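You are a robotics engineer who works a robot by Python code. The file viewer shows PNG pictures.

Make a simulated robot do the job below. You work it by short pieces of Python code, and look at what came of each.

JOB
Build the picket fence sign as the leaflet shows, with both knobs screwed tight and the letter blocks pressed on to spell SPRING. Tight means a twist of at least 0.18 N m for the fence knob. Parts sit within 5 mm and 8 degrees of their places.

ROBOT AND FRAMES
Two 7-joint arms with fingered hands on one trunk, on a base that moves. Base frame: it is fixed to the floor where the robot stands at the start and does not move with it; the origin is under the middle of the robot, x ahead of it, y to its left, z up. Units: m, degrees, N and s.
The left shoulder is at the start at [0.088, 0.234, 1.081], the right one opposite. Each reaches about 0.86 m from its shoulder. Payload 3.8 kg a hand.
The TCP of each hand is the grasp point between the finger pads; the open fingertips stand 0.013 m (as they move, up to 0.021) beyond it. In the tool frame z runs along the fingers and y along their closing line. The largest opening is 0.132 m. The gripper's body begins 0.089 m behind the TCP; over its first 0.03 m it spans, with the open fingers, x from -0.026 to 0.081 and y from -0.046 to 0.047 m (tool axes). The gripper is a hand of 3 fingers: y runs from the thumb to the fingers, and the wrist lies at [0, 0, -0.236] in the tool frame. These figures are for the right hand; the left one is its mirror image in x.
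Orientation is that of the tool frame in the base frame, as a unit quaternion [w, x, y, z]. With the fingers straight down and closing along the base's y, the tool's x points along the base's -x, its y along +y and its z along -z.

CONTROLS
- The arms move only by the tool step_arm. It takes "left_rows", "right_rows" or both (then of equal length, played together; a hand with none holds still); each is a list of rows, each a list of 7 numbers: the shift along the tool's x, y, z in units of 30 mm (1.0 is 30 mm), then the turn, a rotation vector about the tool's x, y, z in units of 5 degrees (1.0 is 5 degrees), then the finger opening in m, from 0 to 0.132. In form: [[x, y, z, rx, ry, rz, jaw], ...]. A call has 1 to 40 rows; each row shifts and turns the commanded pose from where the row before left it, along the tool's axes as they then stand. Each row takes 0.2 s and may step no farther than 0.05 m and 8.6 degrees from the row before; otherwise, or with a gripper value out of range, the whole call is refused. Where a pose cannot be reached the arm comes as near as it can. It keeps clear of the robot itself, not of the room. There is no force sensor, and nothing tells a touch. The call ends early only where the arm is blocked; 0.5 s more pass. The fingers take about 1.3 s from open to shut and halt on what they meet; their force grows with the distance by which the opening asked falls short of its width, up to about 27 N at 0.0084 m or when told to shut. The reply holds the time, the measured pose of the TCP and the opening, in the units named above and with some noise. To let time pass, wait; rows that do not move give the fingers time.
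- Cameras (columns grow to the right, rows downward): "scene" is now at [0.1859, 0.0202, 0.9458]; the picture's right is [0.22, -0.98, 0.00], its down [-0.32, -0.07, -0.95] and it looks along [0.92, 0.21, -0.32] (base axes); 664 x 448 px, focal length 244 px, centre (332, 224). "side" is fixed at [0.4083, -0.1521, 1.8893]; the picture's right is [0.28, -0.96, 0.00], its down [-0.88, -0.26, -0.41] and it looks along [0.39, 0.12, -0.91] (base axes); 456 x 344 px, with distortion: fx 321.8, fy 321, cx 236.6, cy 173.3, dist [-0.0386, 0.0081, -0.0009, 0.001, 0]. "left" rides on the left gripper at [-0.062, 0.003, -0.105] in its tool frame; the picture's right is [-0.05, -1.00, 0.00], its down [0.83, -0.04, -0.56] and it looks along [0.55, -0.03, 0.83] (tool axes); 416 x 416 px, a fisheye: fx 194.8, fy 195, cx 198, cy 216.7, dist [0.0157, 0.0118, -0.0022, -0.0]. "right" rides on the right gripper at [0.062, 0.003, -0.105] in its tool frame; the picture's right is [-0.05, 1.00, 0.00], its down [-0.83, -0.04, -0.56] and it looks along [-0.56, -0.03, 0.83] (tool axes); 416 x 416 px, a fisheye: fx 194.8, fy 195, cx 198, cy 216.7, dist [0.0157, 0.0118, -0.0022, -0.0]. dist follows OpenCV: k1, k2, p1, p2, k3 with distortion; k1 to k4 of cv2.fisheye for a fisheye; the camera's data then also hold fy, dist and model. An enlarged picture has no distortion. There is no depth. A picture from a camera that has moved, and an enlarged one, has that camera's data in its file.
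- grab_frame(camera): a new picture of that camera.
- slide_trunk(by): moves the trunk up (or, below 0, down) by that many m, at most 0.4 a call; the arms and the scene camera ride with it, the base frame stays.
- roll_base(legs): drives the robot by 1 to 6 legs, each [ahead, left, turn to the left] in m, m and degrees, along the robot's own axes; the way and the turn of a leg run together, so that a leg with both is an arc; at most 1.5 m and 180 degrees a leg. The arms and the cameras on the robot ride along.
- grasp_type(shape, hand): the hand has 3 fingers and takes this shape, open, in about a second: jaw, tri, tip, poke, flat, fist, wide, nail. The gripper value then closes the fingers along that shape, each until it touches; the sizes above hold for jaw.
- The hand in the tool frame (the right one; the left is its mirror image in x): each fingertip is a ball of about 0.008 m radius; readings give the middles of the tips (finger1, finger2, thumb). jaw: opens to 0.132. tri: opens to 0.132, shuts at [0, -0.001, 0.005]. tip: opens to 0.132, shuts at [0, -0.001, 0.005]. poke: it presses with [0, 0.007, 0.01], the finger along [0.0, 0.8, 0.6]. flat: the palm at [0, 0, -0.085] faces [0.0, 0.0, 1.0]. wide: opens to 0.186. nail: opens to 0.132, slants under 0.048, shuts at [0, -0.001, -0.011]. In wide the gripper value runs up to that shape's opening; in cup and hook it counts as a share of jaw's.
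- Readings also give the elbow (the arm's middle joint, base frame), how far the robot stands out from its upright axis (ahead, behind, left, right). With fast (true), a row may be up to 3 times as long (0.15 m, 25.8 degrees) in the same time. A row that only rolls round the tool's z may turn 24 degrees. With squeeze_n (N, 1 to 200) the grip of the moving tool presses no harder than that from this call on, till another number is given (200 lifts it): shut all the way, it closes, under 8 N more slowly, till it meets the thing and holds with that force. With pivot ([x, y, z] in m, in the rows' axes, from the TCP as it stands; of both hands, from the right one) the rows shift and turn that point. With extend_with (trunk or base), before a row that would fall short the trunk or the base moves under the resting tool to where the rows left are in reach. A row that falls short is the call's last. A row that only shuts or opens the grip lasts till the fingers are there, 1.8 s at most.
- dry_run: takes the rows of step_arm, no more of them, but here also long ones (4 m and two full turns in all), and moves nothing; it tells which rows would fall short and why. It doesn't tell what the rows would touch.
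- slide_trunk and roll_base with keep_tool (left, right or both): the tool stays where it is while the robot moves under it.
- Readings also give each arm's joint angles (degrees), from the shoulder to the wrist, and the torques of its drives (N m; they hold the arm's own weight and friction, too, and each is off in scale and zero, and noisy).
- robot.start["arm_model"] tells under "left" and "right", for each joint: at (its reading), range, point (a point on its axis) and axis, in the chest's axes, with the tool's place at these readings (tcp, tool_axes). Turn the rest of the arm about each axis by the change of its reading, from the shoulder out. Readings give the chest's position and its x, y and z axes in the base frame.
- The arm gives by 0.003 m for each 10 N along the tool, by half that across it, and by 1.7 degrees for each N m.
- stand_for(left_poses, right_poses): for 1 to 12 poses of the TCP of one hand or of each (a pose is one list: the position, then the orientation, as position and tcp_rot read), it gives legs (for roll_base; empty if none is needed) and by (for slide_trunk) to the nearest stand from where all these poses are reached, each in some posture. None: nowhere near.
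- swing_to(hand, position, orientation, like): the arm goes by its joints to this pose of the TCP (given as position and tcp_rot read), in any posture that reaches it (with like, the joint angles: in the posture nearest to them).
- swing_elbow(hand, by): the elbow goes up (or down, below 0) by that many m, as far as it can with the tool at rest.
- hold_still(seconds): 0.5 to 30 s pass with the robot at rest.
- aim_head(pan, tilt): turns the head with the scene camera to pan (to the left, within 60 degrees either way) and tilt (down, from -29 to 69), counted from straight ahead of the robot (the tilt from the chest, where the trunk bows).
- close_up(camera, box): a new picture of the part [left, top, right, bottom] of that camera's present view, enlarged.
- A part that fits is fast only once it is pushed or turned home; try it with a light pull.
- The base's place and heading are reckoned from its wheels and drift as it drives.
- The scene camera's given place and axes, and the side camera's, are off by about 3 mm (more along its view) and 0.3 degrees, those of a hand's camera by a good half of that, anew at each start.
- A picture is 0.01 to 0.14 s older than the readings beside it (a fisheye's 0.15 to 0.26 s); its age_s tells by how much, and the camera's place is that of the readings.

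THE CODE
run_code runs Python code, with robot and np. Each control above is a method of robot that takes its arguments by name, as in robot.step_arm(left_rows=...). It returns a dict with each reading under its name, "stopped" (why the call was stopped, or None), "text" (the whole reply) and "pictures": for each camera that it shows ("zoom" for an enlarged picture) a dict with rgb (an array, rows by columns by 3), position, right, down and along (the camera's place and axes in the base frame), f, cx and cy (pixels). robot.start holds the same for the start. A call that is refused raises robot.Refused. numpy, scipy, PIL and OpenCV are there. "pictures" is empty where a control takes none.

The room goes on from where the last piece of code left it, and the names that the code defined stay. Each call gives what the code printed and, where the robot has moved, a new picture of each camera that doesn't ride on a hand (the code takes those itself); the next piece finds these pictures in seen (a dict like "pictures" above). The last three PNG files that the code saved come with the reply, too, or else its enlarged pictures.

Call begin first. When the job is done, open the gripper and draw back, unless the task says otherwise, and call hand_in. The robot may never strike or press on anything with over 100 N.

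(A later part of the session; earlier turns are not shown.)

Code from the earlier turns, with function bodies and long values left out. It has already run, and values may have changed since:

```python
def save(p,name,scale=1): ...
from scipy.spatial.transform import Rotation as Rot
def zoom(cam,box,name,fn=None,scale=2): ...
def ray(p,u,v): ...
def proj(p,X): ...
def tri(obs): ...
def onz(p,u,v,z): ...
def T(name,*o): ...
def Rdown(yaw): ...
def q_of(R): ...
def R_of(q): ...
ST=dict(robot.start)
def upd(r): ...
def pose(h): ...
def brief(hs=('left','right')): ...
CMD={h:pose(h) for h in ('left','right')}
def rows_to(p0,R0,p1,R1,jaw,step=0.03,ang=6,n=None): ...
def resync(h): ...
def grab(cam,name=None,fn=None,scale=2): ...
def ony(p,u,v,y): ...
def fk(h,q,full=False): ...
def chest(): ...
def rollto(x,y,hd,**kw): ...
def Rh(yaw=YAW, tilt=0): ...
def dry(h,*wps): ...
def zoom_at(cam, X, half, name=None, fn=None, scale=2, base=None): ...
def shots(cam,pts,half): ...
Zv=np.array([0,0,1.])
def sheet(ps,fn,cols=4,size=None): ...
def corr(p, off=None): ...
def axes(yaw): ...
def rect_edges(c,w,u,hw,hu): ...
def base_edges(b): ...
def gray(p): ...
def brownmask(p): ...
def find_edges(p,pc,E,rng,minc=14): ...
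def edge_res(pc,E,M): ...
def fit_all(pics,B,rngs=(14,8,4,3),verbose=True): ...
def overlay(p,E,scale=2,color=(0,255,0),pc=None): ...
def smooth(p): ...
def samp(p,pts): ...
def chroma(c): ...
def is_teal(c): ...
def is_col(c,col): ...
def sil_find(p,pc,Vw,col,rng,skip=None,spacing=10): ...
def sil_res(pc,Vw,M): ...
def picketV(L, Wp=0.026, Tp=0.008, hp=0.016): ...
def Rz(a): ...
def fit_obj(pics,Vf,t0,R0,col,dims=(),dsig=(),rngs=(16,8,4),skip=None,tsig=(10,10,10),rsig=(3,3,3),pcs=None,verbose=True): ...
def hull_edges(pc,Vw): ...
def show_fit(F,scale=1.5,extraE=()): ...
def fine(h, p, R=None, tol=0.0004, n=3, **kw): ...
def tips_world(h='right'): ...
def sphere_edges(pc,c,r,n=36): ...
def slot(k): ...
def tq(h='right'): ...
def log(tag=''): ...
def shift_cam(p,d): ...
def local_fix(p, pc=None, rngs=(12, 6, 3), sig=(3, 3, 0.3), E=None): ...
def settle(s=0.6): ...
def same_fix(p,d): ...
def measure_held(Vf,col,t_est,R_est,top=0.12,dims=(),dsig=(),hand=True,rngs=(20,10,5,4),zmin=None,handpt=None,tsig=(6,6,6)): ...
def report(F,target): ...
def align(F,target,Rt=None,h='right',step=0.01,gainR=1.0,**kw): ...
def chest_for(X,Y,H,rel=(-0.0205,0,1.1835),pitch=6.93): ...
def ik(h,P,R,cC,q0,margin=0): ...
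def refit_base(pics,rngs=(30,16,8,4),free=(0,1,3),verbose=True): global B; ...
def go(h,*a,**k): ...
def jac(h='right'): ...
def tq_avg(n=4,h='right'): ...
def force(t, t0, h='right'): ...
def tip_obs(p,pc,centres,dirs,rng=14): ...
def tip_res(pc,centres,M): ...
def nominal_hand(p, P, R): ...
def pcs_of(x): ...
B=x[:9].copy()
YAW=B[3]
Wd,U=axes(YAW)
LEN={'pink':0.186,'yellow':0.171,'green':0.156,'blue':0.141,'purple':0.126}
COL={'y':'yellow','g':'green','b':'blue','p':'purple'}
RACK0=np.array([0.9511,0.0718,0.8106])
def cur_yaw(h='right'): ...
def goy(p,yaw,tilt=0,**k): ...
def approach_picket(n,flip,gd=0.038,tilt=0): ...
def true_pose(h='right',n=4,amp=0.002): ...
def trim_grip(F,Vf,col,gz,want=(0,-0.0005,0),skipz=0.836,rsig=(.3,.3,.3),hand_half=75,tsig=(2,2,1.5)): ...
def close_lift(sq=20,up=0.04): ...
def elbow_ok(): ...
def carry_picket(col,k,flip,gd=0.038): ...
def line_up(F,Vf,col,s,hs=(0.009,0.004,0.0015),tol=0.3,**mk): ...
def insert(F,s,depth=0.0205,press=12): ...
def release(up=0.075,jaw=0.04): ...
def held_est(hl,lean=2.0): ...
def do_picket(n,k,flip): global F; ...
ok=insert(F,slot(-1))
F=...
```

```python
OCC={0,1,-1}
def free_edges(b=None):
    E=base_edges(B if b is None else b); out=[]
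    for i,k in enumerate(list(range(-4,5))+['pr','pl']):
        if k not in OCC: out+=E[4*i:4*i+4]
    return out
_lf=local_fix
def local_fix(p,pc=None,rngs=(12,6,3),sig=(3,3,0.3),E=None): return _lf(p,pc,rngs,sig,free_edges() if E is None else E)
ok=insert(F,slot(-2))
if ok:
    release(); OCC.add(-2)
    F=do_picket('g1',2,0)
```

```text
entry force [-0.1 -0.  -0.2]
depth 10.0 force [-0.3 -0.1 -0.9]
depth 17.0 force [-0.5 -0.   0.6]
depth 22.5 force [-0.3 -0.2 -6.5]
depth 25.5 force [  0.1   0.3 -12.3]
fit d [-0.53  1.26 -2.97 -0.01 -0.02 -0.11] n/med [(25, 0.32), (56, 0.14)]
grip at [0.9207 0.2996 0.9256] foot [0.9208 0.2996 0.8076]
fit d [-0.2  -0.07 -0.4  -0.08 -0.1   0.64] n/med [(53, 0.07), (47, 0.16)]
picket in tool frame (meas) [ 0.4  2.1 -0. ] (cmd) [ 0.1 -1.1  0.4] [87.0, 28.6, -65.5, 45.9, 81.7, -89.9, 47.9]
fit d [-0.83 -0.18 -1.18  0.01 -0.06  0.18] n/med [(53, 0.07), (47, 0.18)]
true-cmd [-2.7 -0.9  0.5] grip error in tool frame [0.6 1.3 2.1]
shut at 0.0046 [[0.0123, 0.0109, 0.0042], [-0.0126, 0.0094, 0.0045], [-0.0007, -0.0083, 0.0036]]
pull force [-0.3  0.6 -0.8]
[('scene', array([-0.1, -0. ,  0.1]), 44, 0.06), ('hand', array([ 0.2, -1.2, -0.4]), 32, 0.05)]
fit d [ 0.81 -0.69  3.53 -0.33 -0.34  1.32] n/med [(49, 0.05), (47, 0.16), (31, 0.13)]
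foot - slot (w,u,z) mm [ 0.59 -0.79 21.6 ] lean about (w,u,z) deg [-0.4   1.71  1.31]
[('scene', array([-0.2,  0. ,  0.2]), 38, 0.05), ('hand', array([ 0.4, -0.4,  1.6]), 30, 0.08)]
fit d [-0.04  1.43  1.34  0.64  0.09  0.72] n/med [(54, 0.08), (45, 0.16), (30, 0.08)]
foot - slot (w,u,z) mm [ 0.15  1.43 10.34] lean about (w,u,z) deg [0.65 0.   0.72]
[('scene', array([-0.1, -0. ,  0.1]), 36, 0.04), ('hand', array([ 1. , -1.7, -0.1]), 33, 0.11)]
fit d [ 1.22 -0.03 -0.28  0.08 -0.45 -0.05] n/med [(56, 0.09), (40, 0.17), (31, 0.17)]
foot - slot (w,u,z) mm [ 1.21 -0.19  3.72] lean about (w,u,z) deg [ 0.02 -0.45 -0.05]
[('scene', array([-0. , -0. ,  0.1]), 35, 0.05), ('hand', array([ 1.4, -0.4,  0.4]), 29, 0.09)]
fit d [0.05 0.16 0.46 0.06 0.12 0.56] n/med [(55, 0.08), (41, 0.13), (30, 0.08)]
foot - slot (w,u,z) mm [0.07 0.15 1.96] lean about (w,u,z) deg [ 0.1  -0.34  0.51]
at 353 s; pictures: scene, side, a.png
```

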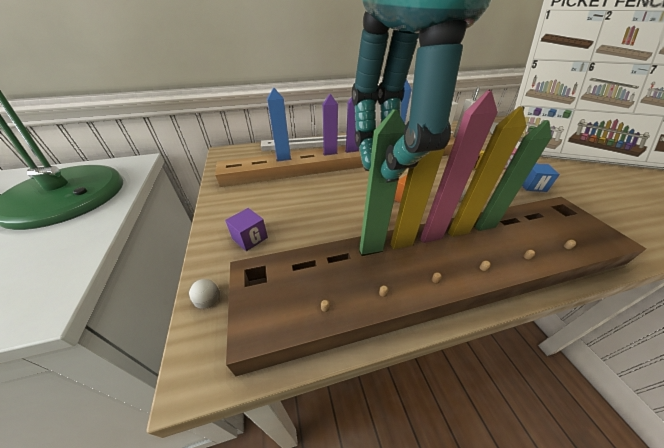

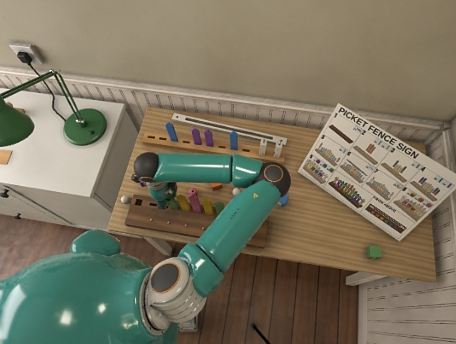

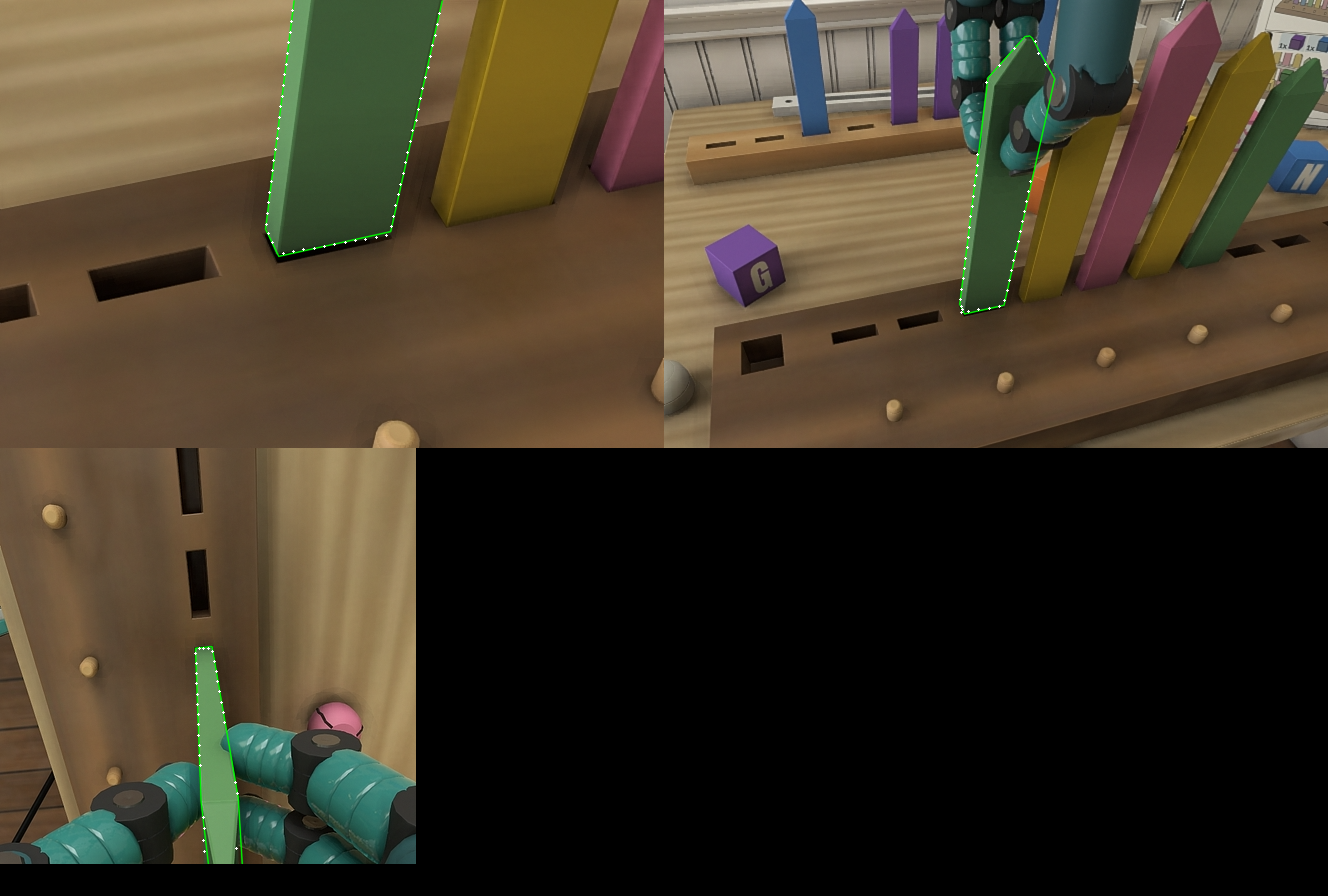

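```python
F2=fit_obj(F['pics'],lambda L,w,t,h:picketV(L,w,t,h),F['t'],F['R'],'green',dims=(156,26,8,16),dsig=(5,1,1,2),rngs=(10,5,4),pcs=F['pcs'],skip=lambda X:X[2]<B[2]/1000+0.0005); report(F2,slot(2))
dl=(F2['dims'][0]-156)/1000
if abs(dl)<0.004:
    for c in LEN: LEN[c]+=dl
    RACK0[2]=0.8077-dl
print(LEN)
ok=insert(F2,slot(2))
if ok:
    release(); OCC.add(2)
    F=do_picket('b1',3,0)
```

```text
fit d [ -0.85   0.37   0.83  -0.02   0.06  -3.11 154.98  25.53   7.8   16.11] n/med [(57, 0.07), (40, 0.11), (30, 0.03)]
foot - slot (w,u,z) mm [-0.73  0.63  2.79] lean about (w,u,z) deg [ 0.07 -0.28 -2.6 ]
{'pink': np.float64(0.18497674431129393), 'yellow': np.float64(0.16997674431129395), 'green': np.float64(0.15497674431129393), 'blue': np.float64(0.13997674431129392), 'purple': np.float64(0.12497674431129394)}
entry force [ 0.   0.8 -7.4]
DID NOT ENTER
at 357 s; pictures: scene, side
```

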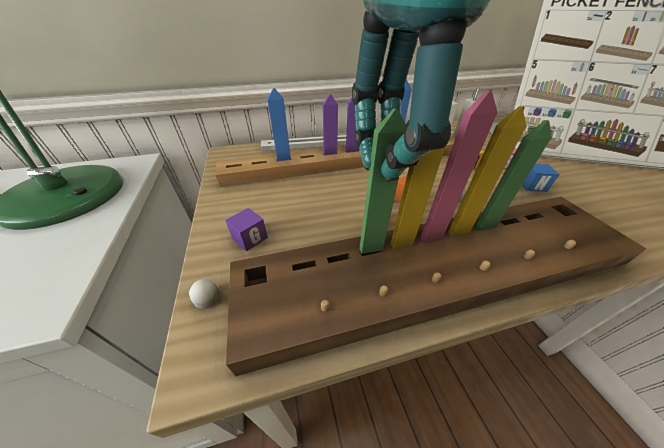

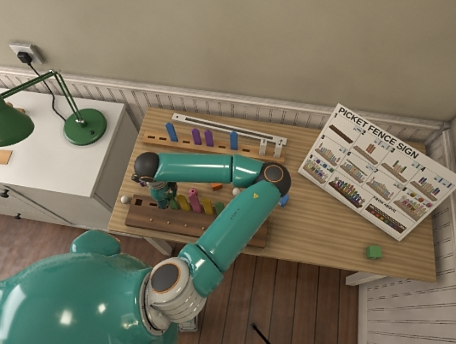

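```python
for c in LEN: LEN[c]=round(float(LEN[c]),3)
L=LEN['green']; Vf=lambda:picketV(L); s=slot(2)
F=measure_held(Vf,'green',s+Zv*0.003,Rz(YAW),rngs=(16,8,4)); report(F,s)
F=line_up(F,Vf,'green',s,hs=(0.005,0.0015))
p=zoom_at('scene',s,40); h=zoom_at('right',s+U*0.013,30)
sheet([p,h],'a.png',2,660)
```

```text
[('scene', array([-0. , -0. ,  0.1]), 35, 0.04), ('hand', array([ 0.2, -1.4,  0.5]), 32, 0.1)]
fit d [ 0.95  0.08 -0.26  0.23 -0.45  0.21] n/med [(55, 0.06), (40, 0.18), (30, 0.14)]
foot - slot (w,u,z) mm [ 0.96 -0.04  2.74] lean about (w,u,z) deg [ 0.17 -0.48  0.21]
[('scene', array([-0., -0.,  0.]), 35, 0.04), ('hand', array([-0.7,  0. , -0.5]), 30, 0.1)]
fit d [-0.5  -1.    0.52 -0.16  0.34 -0.41] n/med [(55, 0.08), (41, 0.16), (30, 0.06)]
foot - slot (w,u,z) mm [-0.62 -0.93  5.52] lean about (w,u,z) deg [-0.11  0.35 -0.41]
[('scene', array([-0. , -0. ,  0.1]), 35, 0.05), ('hand', array([-0.1, -1.2,  0.4]), 28, 0.09)]
fit d [-0.18 -0.78  0.19 -0.4  -0.05 -0.34] n/med [(55, 0.08), (39, 0.21), (28, 0.05)]
foot - slot (w,u,z) mm [-0.28 -0.75  1.69] lean about (w,u,z) deg [-0.51  0.36 -0.75]
[('scene', array([-0.1, -0. ,  0.1]), 32, 0.06), ('hand', array([-0.1, -0. ,  2.2]), 29, 0.09)]
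fit d [-0.93 -0.03  0.35 -0.39  0.17  0.06] n/med [(57, 0.08), (42, 0.18), (31, 0.08)]
foot - slot (w,u,z) mm [-0.92  0.09  1.85] lean about (w,u,z) deg [-0.36  0.22  0.06]
[('scene', array([-0.1, -0. ,  0.1]), 35, 0.05), ('hand', array([ 0.3, -0.5,  0.6]), 29, 0.08)]
fit d [ 0.27 -0.22 -0.2   0.03  0.1   0.18] n/med [(55, 0.07), (41, 0.16), (30, 0.09)]
foot - slot (w,u,z) mm [ 0.24 -0.25  1.3 ] lean about (w,u,z) deg [-0.32  0.31  0.25]
at 365 s; pictures: scene, side, a.png
```

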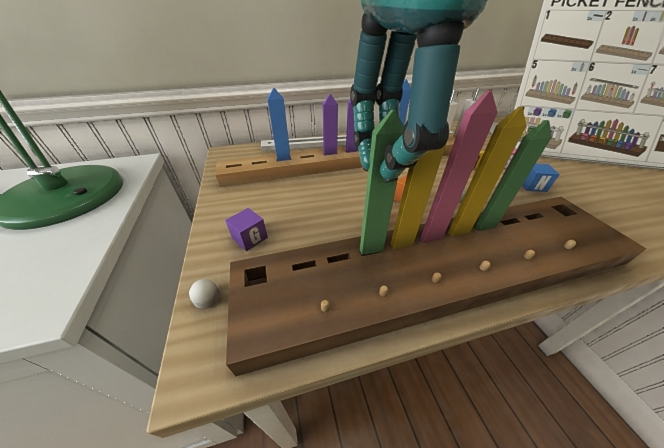

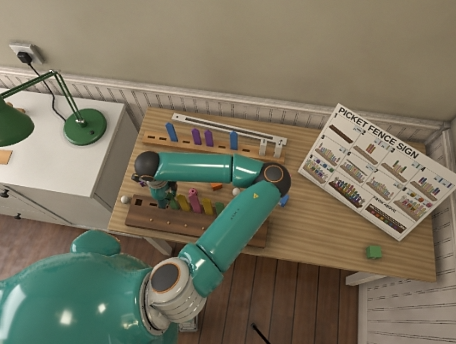

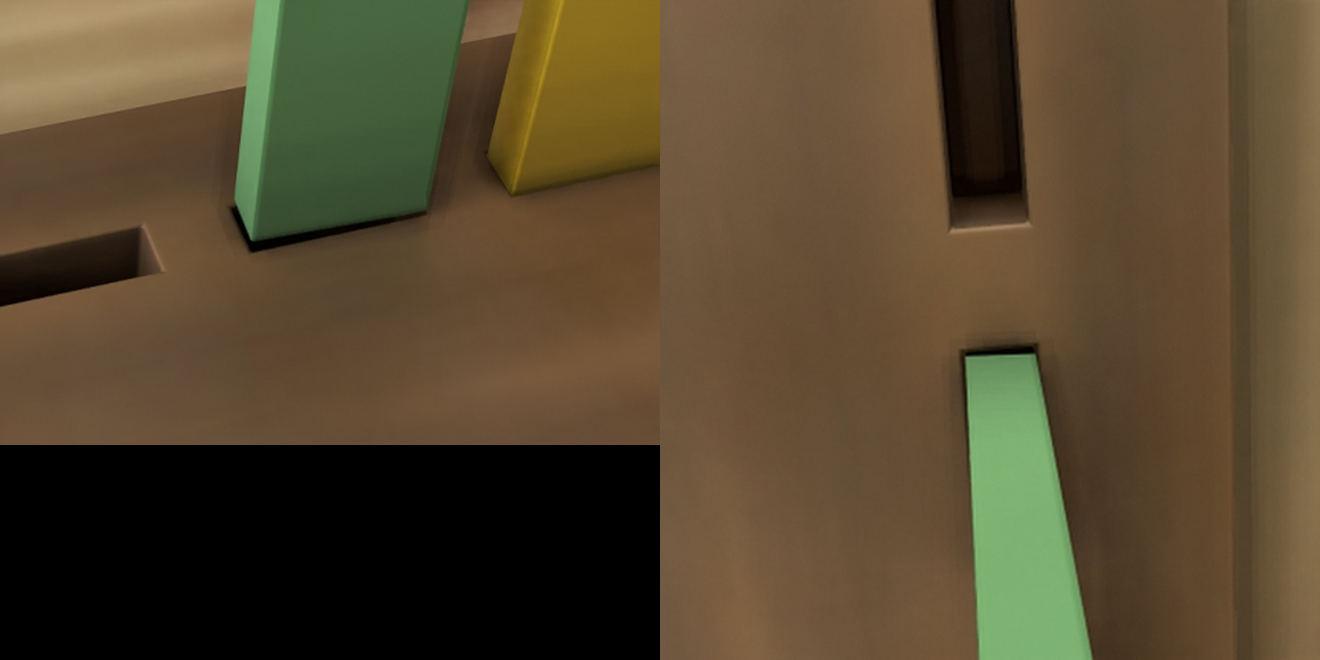

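```python
def insert_retry(F,Vf,col,s,tries=4,depth=0.0205,**mk):
    for i in range(tries):
        if insert(F,s,depth): return True
        F=measure_held(Vf,col,s+Zv*0.003,F['R'],rngs=(16,8,4),**mk); report(F,s)
        if F['t'][2]<s[2]: return False
        F=line_up(F,Vf,col,s,hs=(0.004,0.0015),**mk)
    return False
def put(col,k):
    L=LEN[col]; ok=insert_retry(F,lambda:picketV(L),col,slot(k))
    if ok: release(); OCC.add(k)
    return ok
if put('green',2): F=do_picket('b1',3,0)
```

```text
entry force [-0.3  0.  -1.4]
depth 10.0 force [-0.1 -0.1 -1.6]
depth 17.0 force [-0.2 -0.1  0.2]
depth 22.5 force [-0.2  0.7 -6.5]
depth 25.5 force [ -0.1   1.6 -11.3]
depth 28.5 force [  0.    2.4 -17.1]
fit d [-1.76  1.21  0.26 -0.05  0.29 -1.94] n/med [(23, 0.29), (48, 0.11)]
grip at [0.926  0.2543 0.911 ] foot [0.9255 0.2542 0.809 ]
fit d [ 1.66  0.21 -2.77  0.13 -0.22  1.2 ] n/med [(53, 0.11), (31, 0.15)]
picket in tool frame (meas) [-0.   2.6  2.5] (cmd) [-0.2  0.5  2.8] [83.4, 36.5, -66.7, 55.4, 82.6, -88.2, 49.4]
fit d [-1.15 -0.02  0.8   0.07  0.03  0.09] n/med [(51, 0.07), (33, 0.18)]
true-cmd [-1.4 -0.7  0.2] grip error in tool frame [0.3 1.4 2.2]
shut at 0.0033 [[0.0122, 0.0107, 0.0048], [-0.011, 0.01, 0.0052], [0.0002, -0.0093, 0.0039]]
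pull force [0.2 0.2 0. ]
[('scene', array([-0.1,  0. ,  0.2]), 40, 0.06), ('hand', array([ 0.5, -1. ,  0.1]), 25, 0.06)]
fit d [ 1.07 -0.63  4.36  0.19  0.23 -0.7 ] n/med [(55, 0.11), (37, 0.2), (30, 0.07)]
foot - slot (w,u,z) mm [ 1.42 -0.76 22.42] lean about (w,u,z) deg [ 0.23  2.2  -0.69]
[('scene', array([-0.1,  0. ,  0.2]), 34, 0.04), ('hand', array([ 0.5, -0. ,  0.6]), 18, 0.08)]
fit d [-0.79  0.5   0.95 -0.19 -0.29  0.48] n/med [(60, 0.12), (34, 0.22), (30, 0.06)]
foot - slot (w,u,z) mm [-0.71  0.6   9.95] lean about (w,u,z) deg [-0.23 -0.27  0.48]
[('scene', array([-0.1,  0. ,  0.2]), 31, 0.06), ('hand', array([ 1. , -1.3,  0.9]), 24, 0.14)]
fit d [ 0.36  0.28 -1.41  0.42  0.29 -0.01] n/med [(61, 0.08), (32, 0.17), (32, 0.07)]
foot - slot (w,u,z) mm [0.4  0.23 2.59] lean about (w,u,z) deg [ 0.45  0.23 -0.01]
[('scene', array([-0.6, -0.1,  0.8]), 30, 0.07), ('hand', array([ 0.6, -1.1,  1.7]), 19, 0.06)]
fit d [-0.99  0.32  0.49 -0.03 -0.08 -0.04] n/med [(60, 0.08), (33, 0.19), (31, 0.03)]
foot - slot (w,u,z) mm [-0.94  0.44  1.99] lean about (w,u,z) deg [ 0.41  0.16 -0.06]
[('scene', array([-0.1, -0. ,  0.2]), 31, 0.06), ('hand', array([-0.1, -1. ,  1.2]), 24, 0.08)]
fit d [ 0.95  0.1  -0.86 -0.03 -0.08 -0.3 ] n/med [(60, 0.1), (33, 0.23), (31, 0.08)]
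foot - slot (w,u,z) mm [ 0.96 -0.02  0.64] lean about (w,u,z) deg [ 0.37  0.08 -0.36]
[('scene', array([-0.1,  0. ,  0.1]), 30, 0.04), ('hand', array([-0.6,  0. ,  0.4]), 19, 0.09)]
fit d [-0.9  -0.81  0.71 -0.01  0.15  0.41] n/med [(60, 0.09), (31, 0.19), (31, 0.05)]
foot - slot (w,u,z) mm [-1.   -0.68  2.21] lean about (w,u,z) deg [0.39 0.23 0.05]
[('scene', array([-0.2, -0. ,  0.3]), 30, 0.06), ('hand', array([1.2, 0.5, 0.6]), 22, 0.12)]
fit d [ 0.1   0.07 -0.61  0.   -0.1   0.07] n/med [(60, 0.09), (33, 0.23), (30, 0.05)]
foot - slot (w,u,z) mm [0.11 0.05 0.89] lean about (w,u,z) deg [0.38 0.13 0.12]
at 414 s; pictures: scene, side, a.png
```

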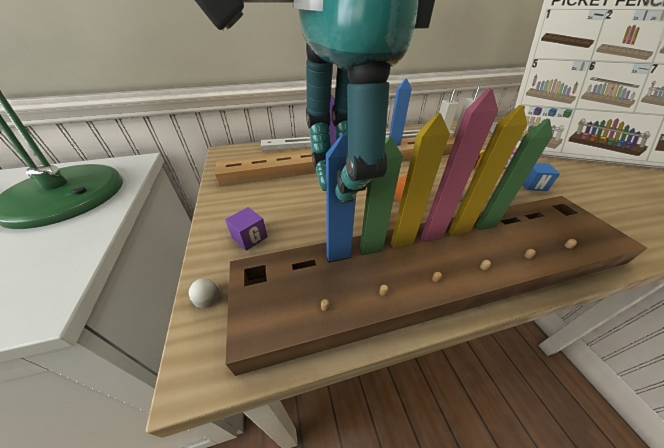

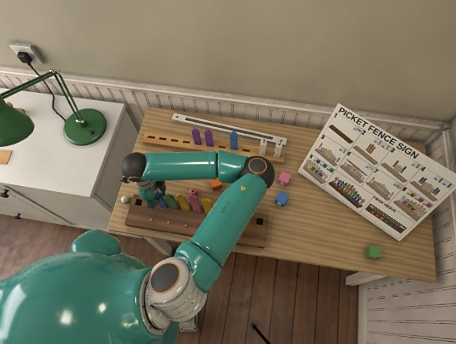

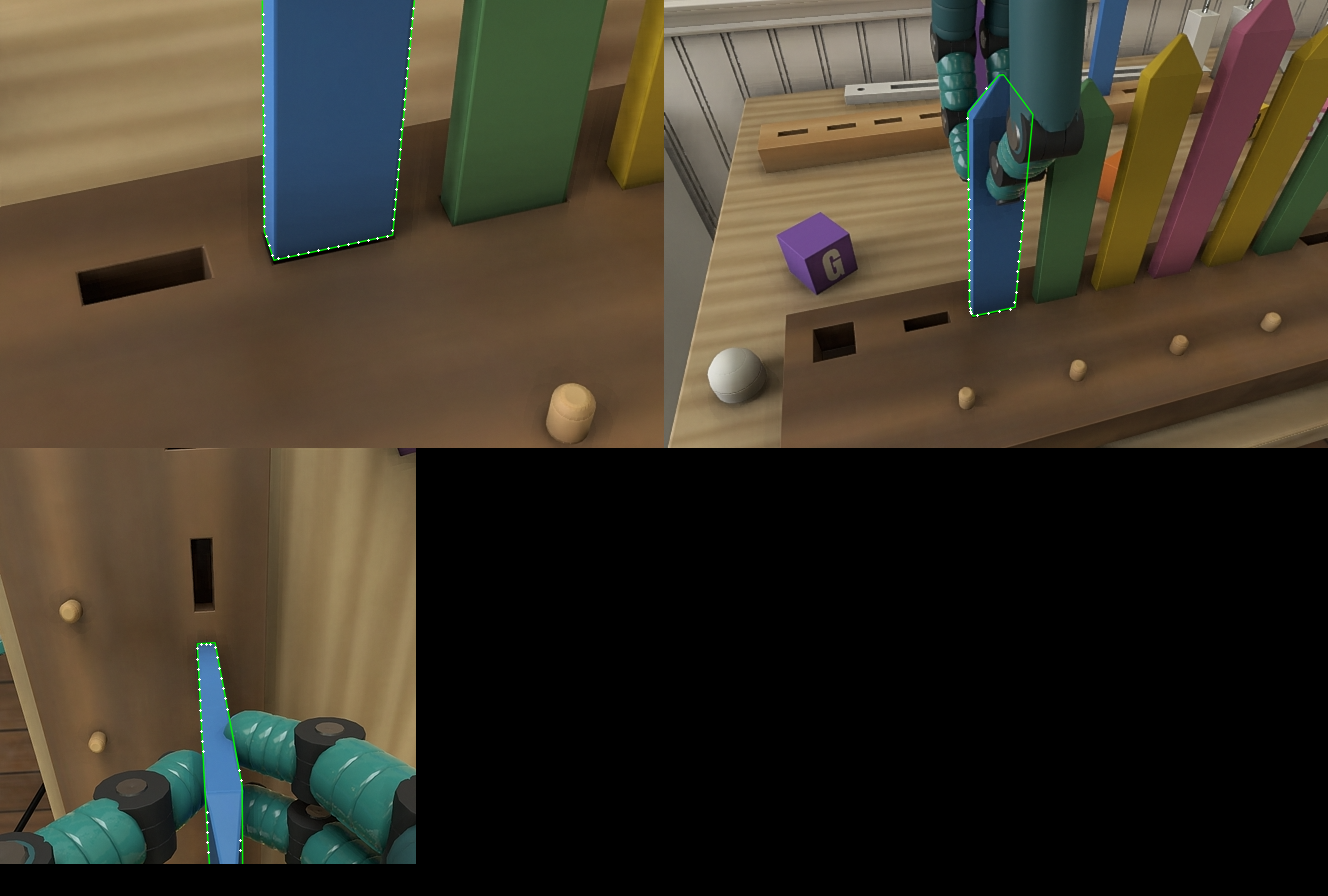

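```python
L=LEN['blue']; Vf=lambda:picketV(L); s=slot(3); P=CMD['right'][0].copy()+Zv*0.0008
import io,contextlib
for i,dw in enumerate((0,0,0,0.001,0.001,0,0)):
    go('right',P+Zv*0.003+Wd*dw,quiet=True); go('right',P+Wd*dw,quiet=True,step=0.002)
    with contextlib.redirect_stdout(io.StringIO()): F=measure_held(Vf,'blue',s+Zv*0.0015,Rz(YAW),rngs=(10,5,4))
    print(dw,end=' '); report(F,s)
    # scene-only pixel of the foot's corner, and hand camera place
    print('    scene px',proj(F['pcs'][0],F['t'])[0].round(1),'hand cam - cmd',((F['pcs'][2]['position']-CMD['right'][0])*1000).round(2))
```

```text
0 foot - slot (w,u,z) mm [0.17 0.02 1.59] lean about (w,u,z) deg [ 0.41  0.21 -0.14]
    scene px [328.8 230.8] hand cam - cmd [-11.19  58.93 105.35]
0 foot - slot (w,u,z) mm [-0.22 -0.36  1.76] lean about (w,u,z) deg [ 0.4   0.21 -0.04]
    scene px [331.1 231.3] hand cam - cmd [-11.48  58.46 105.36]
0 foot - slot (w,u,z) mm [ 0.25 -1.19  1.99] lean about (w,u,z) deg [-0.05 -0.02 -0.43]
    scene px [334.4 228.1] hand cam - cmd [-11.28  58.42 105.12]
0.001 foot - slot (w,u,z) mm [ 0.32 -1.21  1.93] lean about (w,u,z) deg [-0.04 -0.04 -0.38]
    scene px [334.4 228.1] hand cam - cmd [-12.29  58.31 105.12]
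0.001 foot - slot (w,u,z) mm [ 0.54 -0.69  2.01] lean about (w,u,z) deg [-0.09 -0.06 -0.49]
    scene px [331.8 227.5] hand cam - cmd [-12.15  58.83 105.26]
0 foot - slot (w,u,z) mm [-0.7  -0.34  2.21] lean about (w,u,z) deg [-0.08  0.02 -0.56]
    scene px [331.7 231.6] hand cam - cmd [-12.26  59.37 106.06]
0 foot - slot (w,u,z) mm [-0.57 -0.32  2.07] lean about (w,u,z) deg [-0.04  0.02 -0.41]
    scene px [331.5 231.7] hand cam - cmd [-12.17  59.37 106.11]
at 427 s; pictures: scene, side, 1052_zoom.png, 1053_zoom.png, 1055_zoom.png
```

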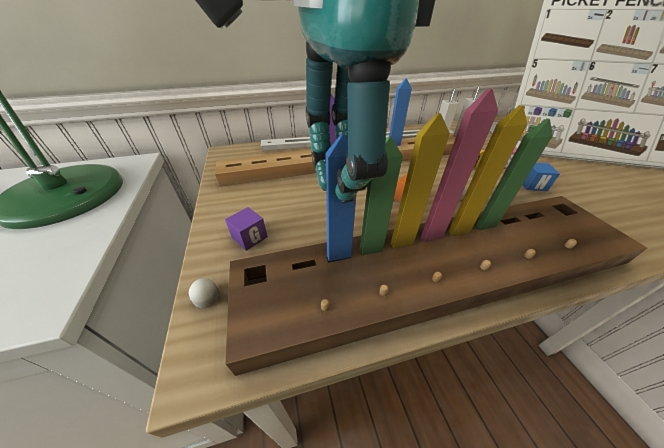

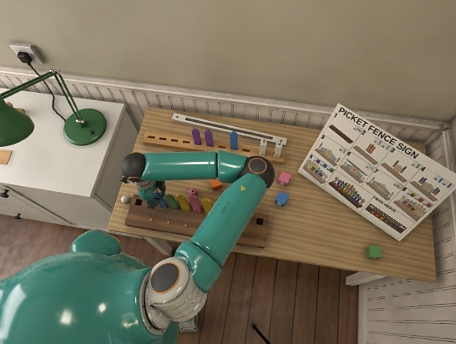

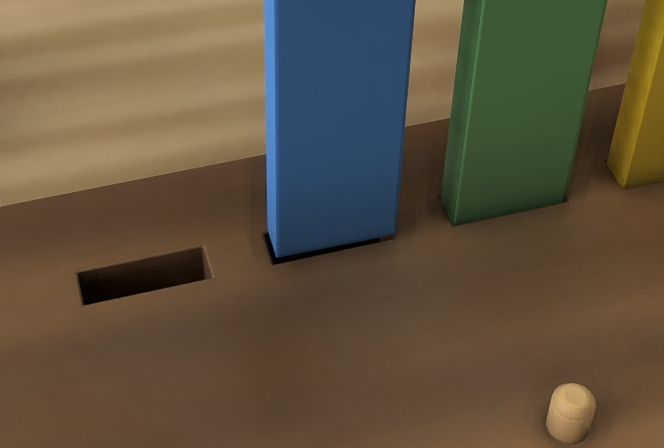

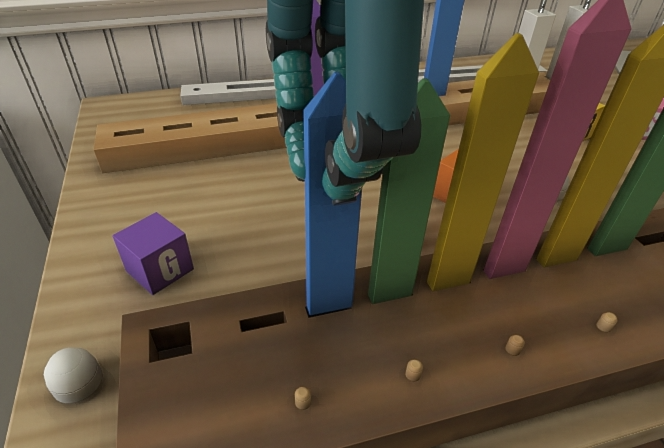

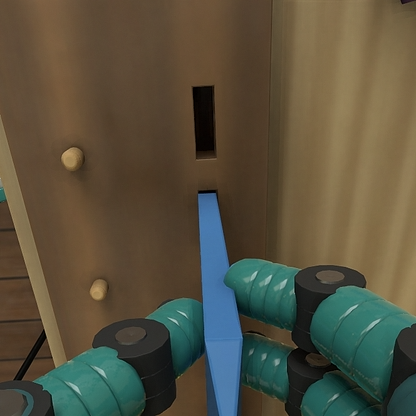

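```python
F=line_up(F,Vf,'blue',s,hs=(0.004,0.0012))
if put('blue',3): F=do_picket('b2',-3,1)
```

```text
[('scene', array([-0.1, -0. ,  0.1]), 31, 0.06), ('hand', array([ 0.8, -0.5,  1.2]), 18, 0.08)]
fit d [-0.43  0.63  0.12 -0.03 -0.05 -0.57] n/med [(60, 0.1), (32, 0.2), (32, 0.04)]
foot - slot (w,u,z) mm [-0.34  0.68  4.12] lean about (w,u,z) deg [-0.04 -0.04 -0.57]
[('scene', array([-0.1,  0. ,  0.2]), 30, 0.04), ('hand', array([-0. , -0.4,  0.1]), 24, 0.1)]
fit d [ 0.38 -0.55  0.05 -0.   -0.14  0.5 ] n/med [(59, 0.11), (32, 0.14), (31, 0.05)]
foot - slot (w,u,z) mm [ 0.3  -0.6   1.25] lean about (w,u,z) deg [-0.06 -0.18 -0.07]
[('scene', array([-0.1,  0. ,  0.2]), 30, 0.05), ('hand', array([-0.1, -0.4,  0.4]), 19, 0.08)]
fit d [-0.07 -0.47  0.18  0.    0.02  0.06] n/med [(59, 0.12), (32, 0.21), (30, 0.05)]
foot - slot (w,u,z) mm [-0.13 -0.45  1.38] lean about (w,u,z) deg [-0.05 -0.16 -0.01]
[('scene', array([-1.5, -0.1,  1.9]), 30, 0.05), ('hand', array([-0. , -1. ,  0.4]), 22, 0.19)]
fit d [ 0.24  0.24  1.08  0.05  0.2  -0.06] n/med [(45, 0.03), (25, 0.11), (24, 0.04)]
foot - slot (w,u,z) mm [0.27 0.21 2.28] lean about (w,u,z) deg [ 0.02  0.02 -0.07]
entry force [-0.1 -0.1  0.3]
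depth 10.0 force [-0.1 -0.  -0.3]
depth 17.0 force [-0.  -0.   0.1]
depth 22.5 force [-0.1  1.1 -7.7]
depth 25.5 force [ -0.2   1.7 -13.4]
fit d [-1.56  0.99  0.63 -0.1   0.02  2.1 ] n/med [(23, 0.28), (42, 0.1)]
grip at [0.9555 0.0277 0.9114] foot [0.9555 0.0275 0.8094]
fit d [ 1.85 -0.8   1.5  -0.03 -0.04 -2.84] n/med [(46, 0.12), (36, 0.24)]
picket in tool frame (meas) [ 1.9 -5.5 -0.8] (cmd) [ 1.  -2.4 -1.5] [66.2, 63.3, -53.1, 70.9, 82.0, -90.0, -146.1]
fit d [-0.35  0.19 -1.77  0.02 -0.06  0.22] n/med [(47, 0.09), (35, 0.21)]
true-cmd [-3.  -0.4  0.3] grip error in tool frame [ 0.8 -4.5  0.6]
shut at 0.0046 [[0.0121, 0.0117, 0.0041], [-0.012, 0.0105, 0.0046], [-0.0004, -0.0077, 0.0041]]
pull force [-0.3  0.1 -0.3]
[('scene', array([-0.1,  0. ,  0.1]), 63, 0.05), ('hand', array([0. , 0.6, 0.1]), 20, 0.06)]
fit d [-5.24  0.24  2.35 -0.17  0.42 -1.49] n/med [(51, 0.05), (47, 0.1), (30, 0.09)]
foot - slot (w,u,z) mm [-5.6   0.92 20.41] lean about (w,u,z) deg [-0.14 -1.56 -1.49]
[('scene', array([-0.1,  0.3,  0.2]), 52, 0.05), ('hand', array([0.2, 1.3, 0.4]), 18, 0.06)]
fit d [ 0.4  -0.04 -0.63 -0.26 -0.14  0.08] n/med [(53, 0.02), (45, 0.07), (33, 0.09)]
foot - slot (w,u,z) mm [ 0.39 -0.09  8.37] lean about (w,u,z) deg [-0.27 -0.1   0.08]
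[('scene', array([-0.1,  0.2,  0.2]), 46, 0.05), ('hand', array([-0.5,  1.1,  1.1]), 17, 0.13)]
fit d [ 0.04 -0.66  0.55  0.41 -0.14 -0.11] n/med [(50, 0.04), (45, 0.14), (35, 0.09)]
foot - slot (w,u,z) mm [-0.04 -0.66  4.55] lean about (w,u,z) deg [ 0.39 -0.2  -0.11]
[('scene', array([-0.1,  0.1,  0.1]), 40, 0.07), ('hand', array([-0.8,  1.4,  0.4]), 16, 0.12)]
fit d [ 0.25  0.13  0.07 -0.17 -0.08 -0.05] n/med [(56, 0.05), (45, 0.19), (32, 0.09)]
foot - slot (w,u,z) mm [0.27 0.1  1.57] lean about (w,u,z) deg [ 0.2  -0.25 -0.16]
at 479 s; pictures: scene, side, a.png
```

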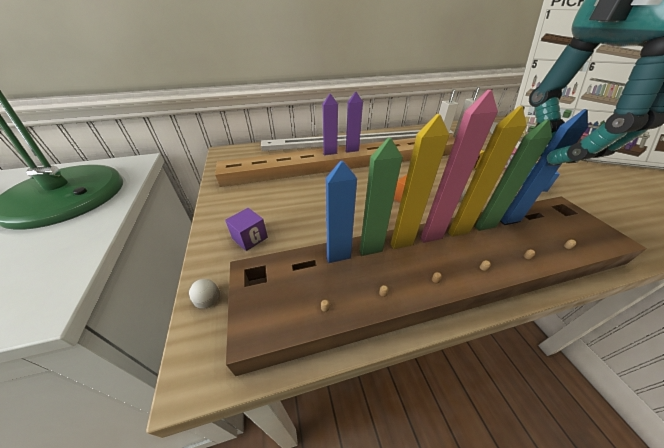

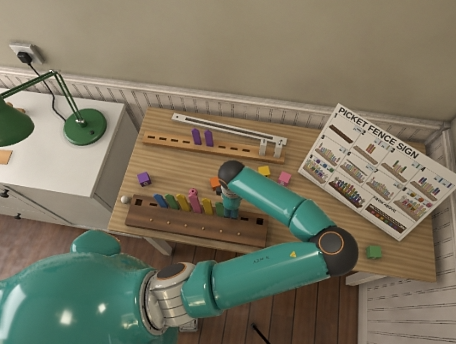

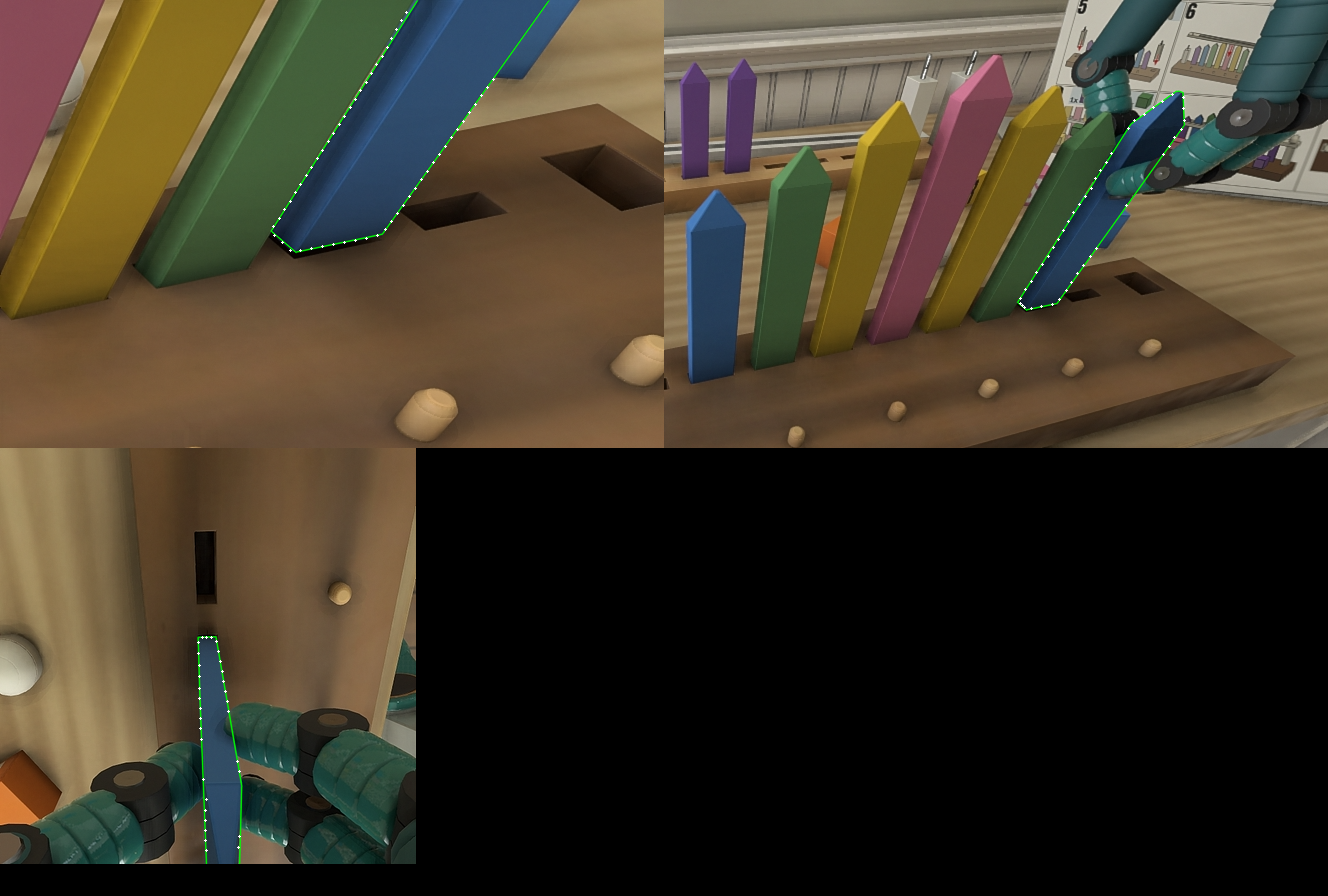

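```python
if put('blue',-3): F=do_picket('p2',-4,1)
```

```text
entry force [-0.  -0.2  1.2]
depth 10.0 force [-0.1  0.   0.8]
depth 17.0 force [-0.1 -0.   0.9]
depth 22.5 force [ 0.1  0.4 -5.5]
depth 25.5 force [ 0.2 -0.4 -9. ]
depth 28.5 force [  0.4   1.1 -15.3]
fit d [ 0.01  0.66  0.09 -0.06  0.15  0.17] n/med [(16, 0.29), (38, 0.07)]
grip at [0.9454 0.1179 0.8958] foot [0.9451 0.1178 0.8088]
fit d [-0.43  0.07  0.78 -0.04  0.03 -0.71] n/med [(38, 0.08), (29, 0.12)]
picket in tool frame (meas) [ 1.3 -2.5  0.3] (cmd) [-0.2 -0.3 -0.8] [70.5, 52.7, -55.6, 68.2, 78.8, -90.5, -138.0]
fit d [-0.42  0.08 -0.09 -0.01  0.    0.43] n/med [(45, 0.12), (28, 0.11)]
true-cmd [-2.9 -0.2 -0.1] grip error in tool frame [-0.1 -2.3 -0.8]
shut at 0.006 [[0.0112, 0.0089, 0.0047], [-0.0125, 0.0094, 0.0054], [0.0004, -0.011, 0.0034]]
pull force [0.2 0.1 0.4]
[('scene', array([-0.1,  0.1,  0.2]), 40, 0.07), ('hand', array([-1.4, -0.3,  2.2]), 28, 0.06)]
fit d [-3.26  1.75  2.21 -0.31  1.3  -0.29] n/med [(68, 0.02), (44, 0.09), (34, 0.09)]
foot - slot (w,u,z) mm [-3.97  2.16 20.26] lean about (w,u,z) deg [-0.15 -0.67 -0.29]
[('scene', array([-0.1,  0.2,  0.2]), 35, 0.06), ('hand', array([-0. ,  0.9,  0.3]), 23, 0.04)]
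fit d [ 0.31 -0.5  -0.03 -0.14 -0.14  1.13] n/med [(67, 0.07), (44, 0.12), (35, 0.08)]
foot - slot (w,u,z) mm [ 0.24 -0.53  8.97] lean about (w,u,z) deg [-0.16 -0.12  1.13]
[('scene', array([-0.1,  0.2,  0.2]), 31, 0.05), ('hand', array([-0.9,  0.6,  0.4]), 22, 0.03)]
fit d [-0.06  0.15  0.63 -0.2  -0.12  1.77] n/med [(66, 0.08), (45, 0.11), (32, 0.08)]
foot - slot (w,u,z) mm [-0.04  0.16  4.63] lean about (w,u,z) deg [-0.21 -0.1   1.77]
[('scene', array([-0.1,  0.2,  0.2]), 28, 0.06), ('hand', array([-0.8,  0.9,  1.2]), 25, 0.11)]
fit d [-0.26  0.39  0.42 -0.06 -0.04  0.14] n/med [(68, 0.06), (44, 0.1), (30, 0.07)]
foot - slot (w,u,z) mm [-0.2   0.42  1.92] lean about (w,u,z) deg [-0.28 -0.13  1.91]
[('scene', array([-0.1,  0.2,  0.1]), 27, 0.05), ('hand', array([-1.4,  0.5,  0.8]), 24, 0.2)]
fit d [-0.94  0.86 -0.12  0.42  0.41  0.51] n/med [(68, 0.06), (46, 0.11), (32, 0.13)]
foot - slot (w,u,z) mm [-0.82  0.98  1.38] lean about (w,u,z) deg [0.47 0.35 0.51]
[('scene', array([-0.1,  0.3,  0.2]), 33, 0.04), ('hand', array([-1.7,  1.7,  1.2]), 26, 0.12)]
fit d [ 0.91 -1.06  1.55 -0.18 -0.4   1.13] n/med [(66, 0.16), (44, 0.22), (31, 0.15)]
foot - slot (w,u,z) mm [ 0.77 -1.17  3.05] lean about (w,u,z) deg [-0.24 -0.38  1.13]
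[('scene', array([-0.1,  0.3,  0.2]), 26, 0.06), ('hand', array([-1. ,  0.8,  1.6]), 26, 0.12)]
fit d [-0.67 -0.08  0.1   0.48  0.76 -0.59] n/med [(67, 0.05), (45, 0.19), (31, 0.29)]
foot - slot (w,u,z) mm [-0.68  0.01  1.6 ] lean about (w,u,z) deg [ 0.57  0.7  -0.59]
at 531 s; pictures: scene, side, a.png
```

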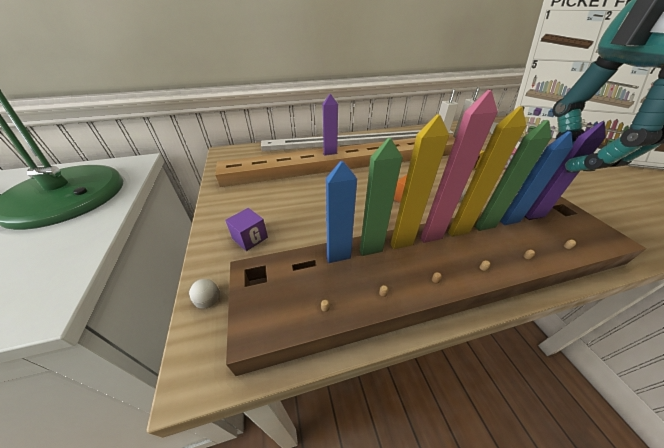

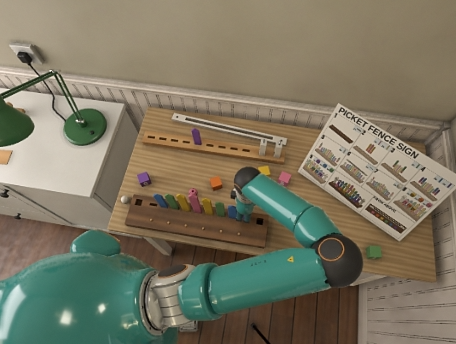

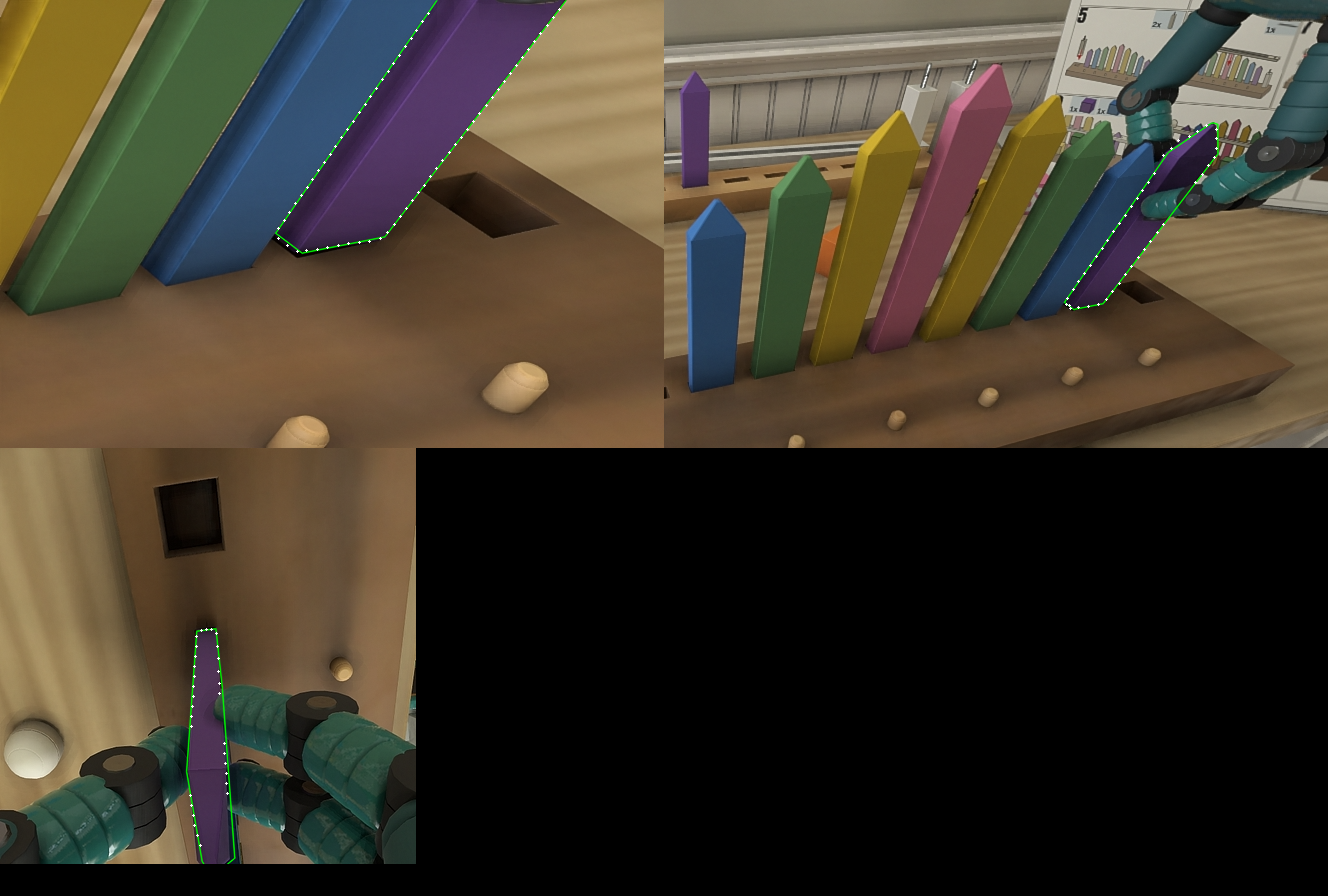

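```python
print('hand yaw off',cur_yaw()-YAW-180)
OCCL=[]
_sf=sil_find
def sil_find(p,pc,Vw,col,rng,skip=None,spacing=10):
    M=_sf(p,pc,Vw,col,rng,skip,spacing)
    if len(M)==0 or not OCCL or p['cam']!='scene': return M
    uv=proj(pc,Vw); a=uv[M[:,0].astype(int)]; b=uv[M[:,1].astype(int)]; d=b-a
    n=np.stack([d[:,1],-d[:,0]],1)/np.linalg.norm(d,axis=1)[:,None]
    cc=uv.mean(0); n*=np.sign(((M[:,2:4]-cc)*n).sum(1))[:,None]
    c=samp(p,M[:,2:4]+n*3.5); keep=np.ones(len(M),bool)
    for o in OCCL: keep&=~is_col(c,o)
    return M[keep]
OCCL=['blue']
L=LEN['purple']; Vf=lambda:picketV(L); s=slot(-4)
P,R=CMD['right']; dy=YAW+180-cur_yaw()
go('right',P+Zv*0.004,Rz(dy)@R,quiet=True,extra=2)
F=measure_held(Vf,'purple',s+Zv*0.0055,Rz(YAW),rngs=(16,8,4)); report(F,s)
sheet(show_fit(F,1.0),'a.png',2)
h=zoom_at('right',s-U*0.02,50); save(h,'b.png',2)
```

```text
hand yaw off -4.39017234220438
[('scene', array([-0.1,  0.2,  0.2]), 28, 0.05), ('hand', array([0.3, 2.2, 0.2]), 18, 0.04)]
fit d [ 0.02 -0.29 -2.28  0.39  0.58 -0.61] n/med [(40, 0.03), (29, 0.1), (34, 0.07)]
foot - slot (w,u,z) mm [-0.02 -0.29  3.22] lean about (w,u,z) deg [ 0.46  0.53 -0.61]
at 532 s; pictures: scene, side, a.png, b.png
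```

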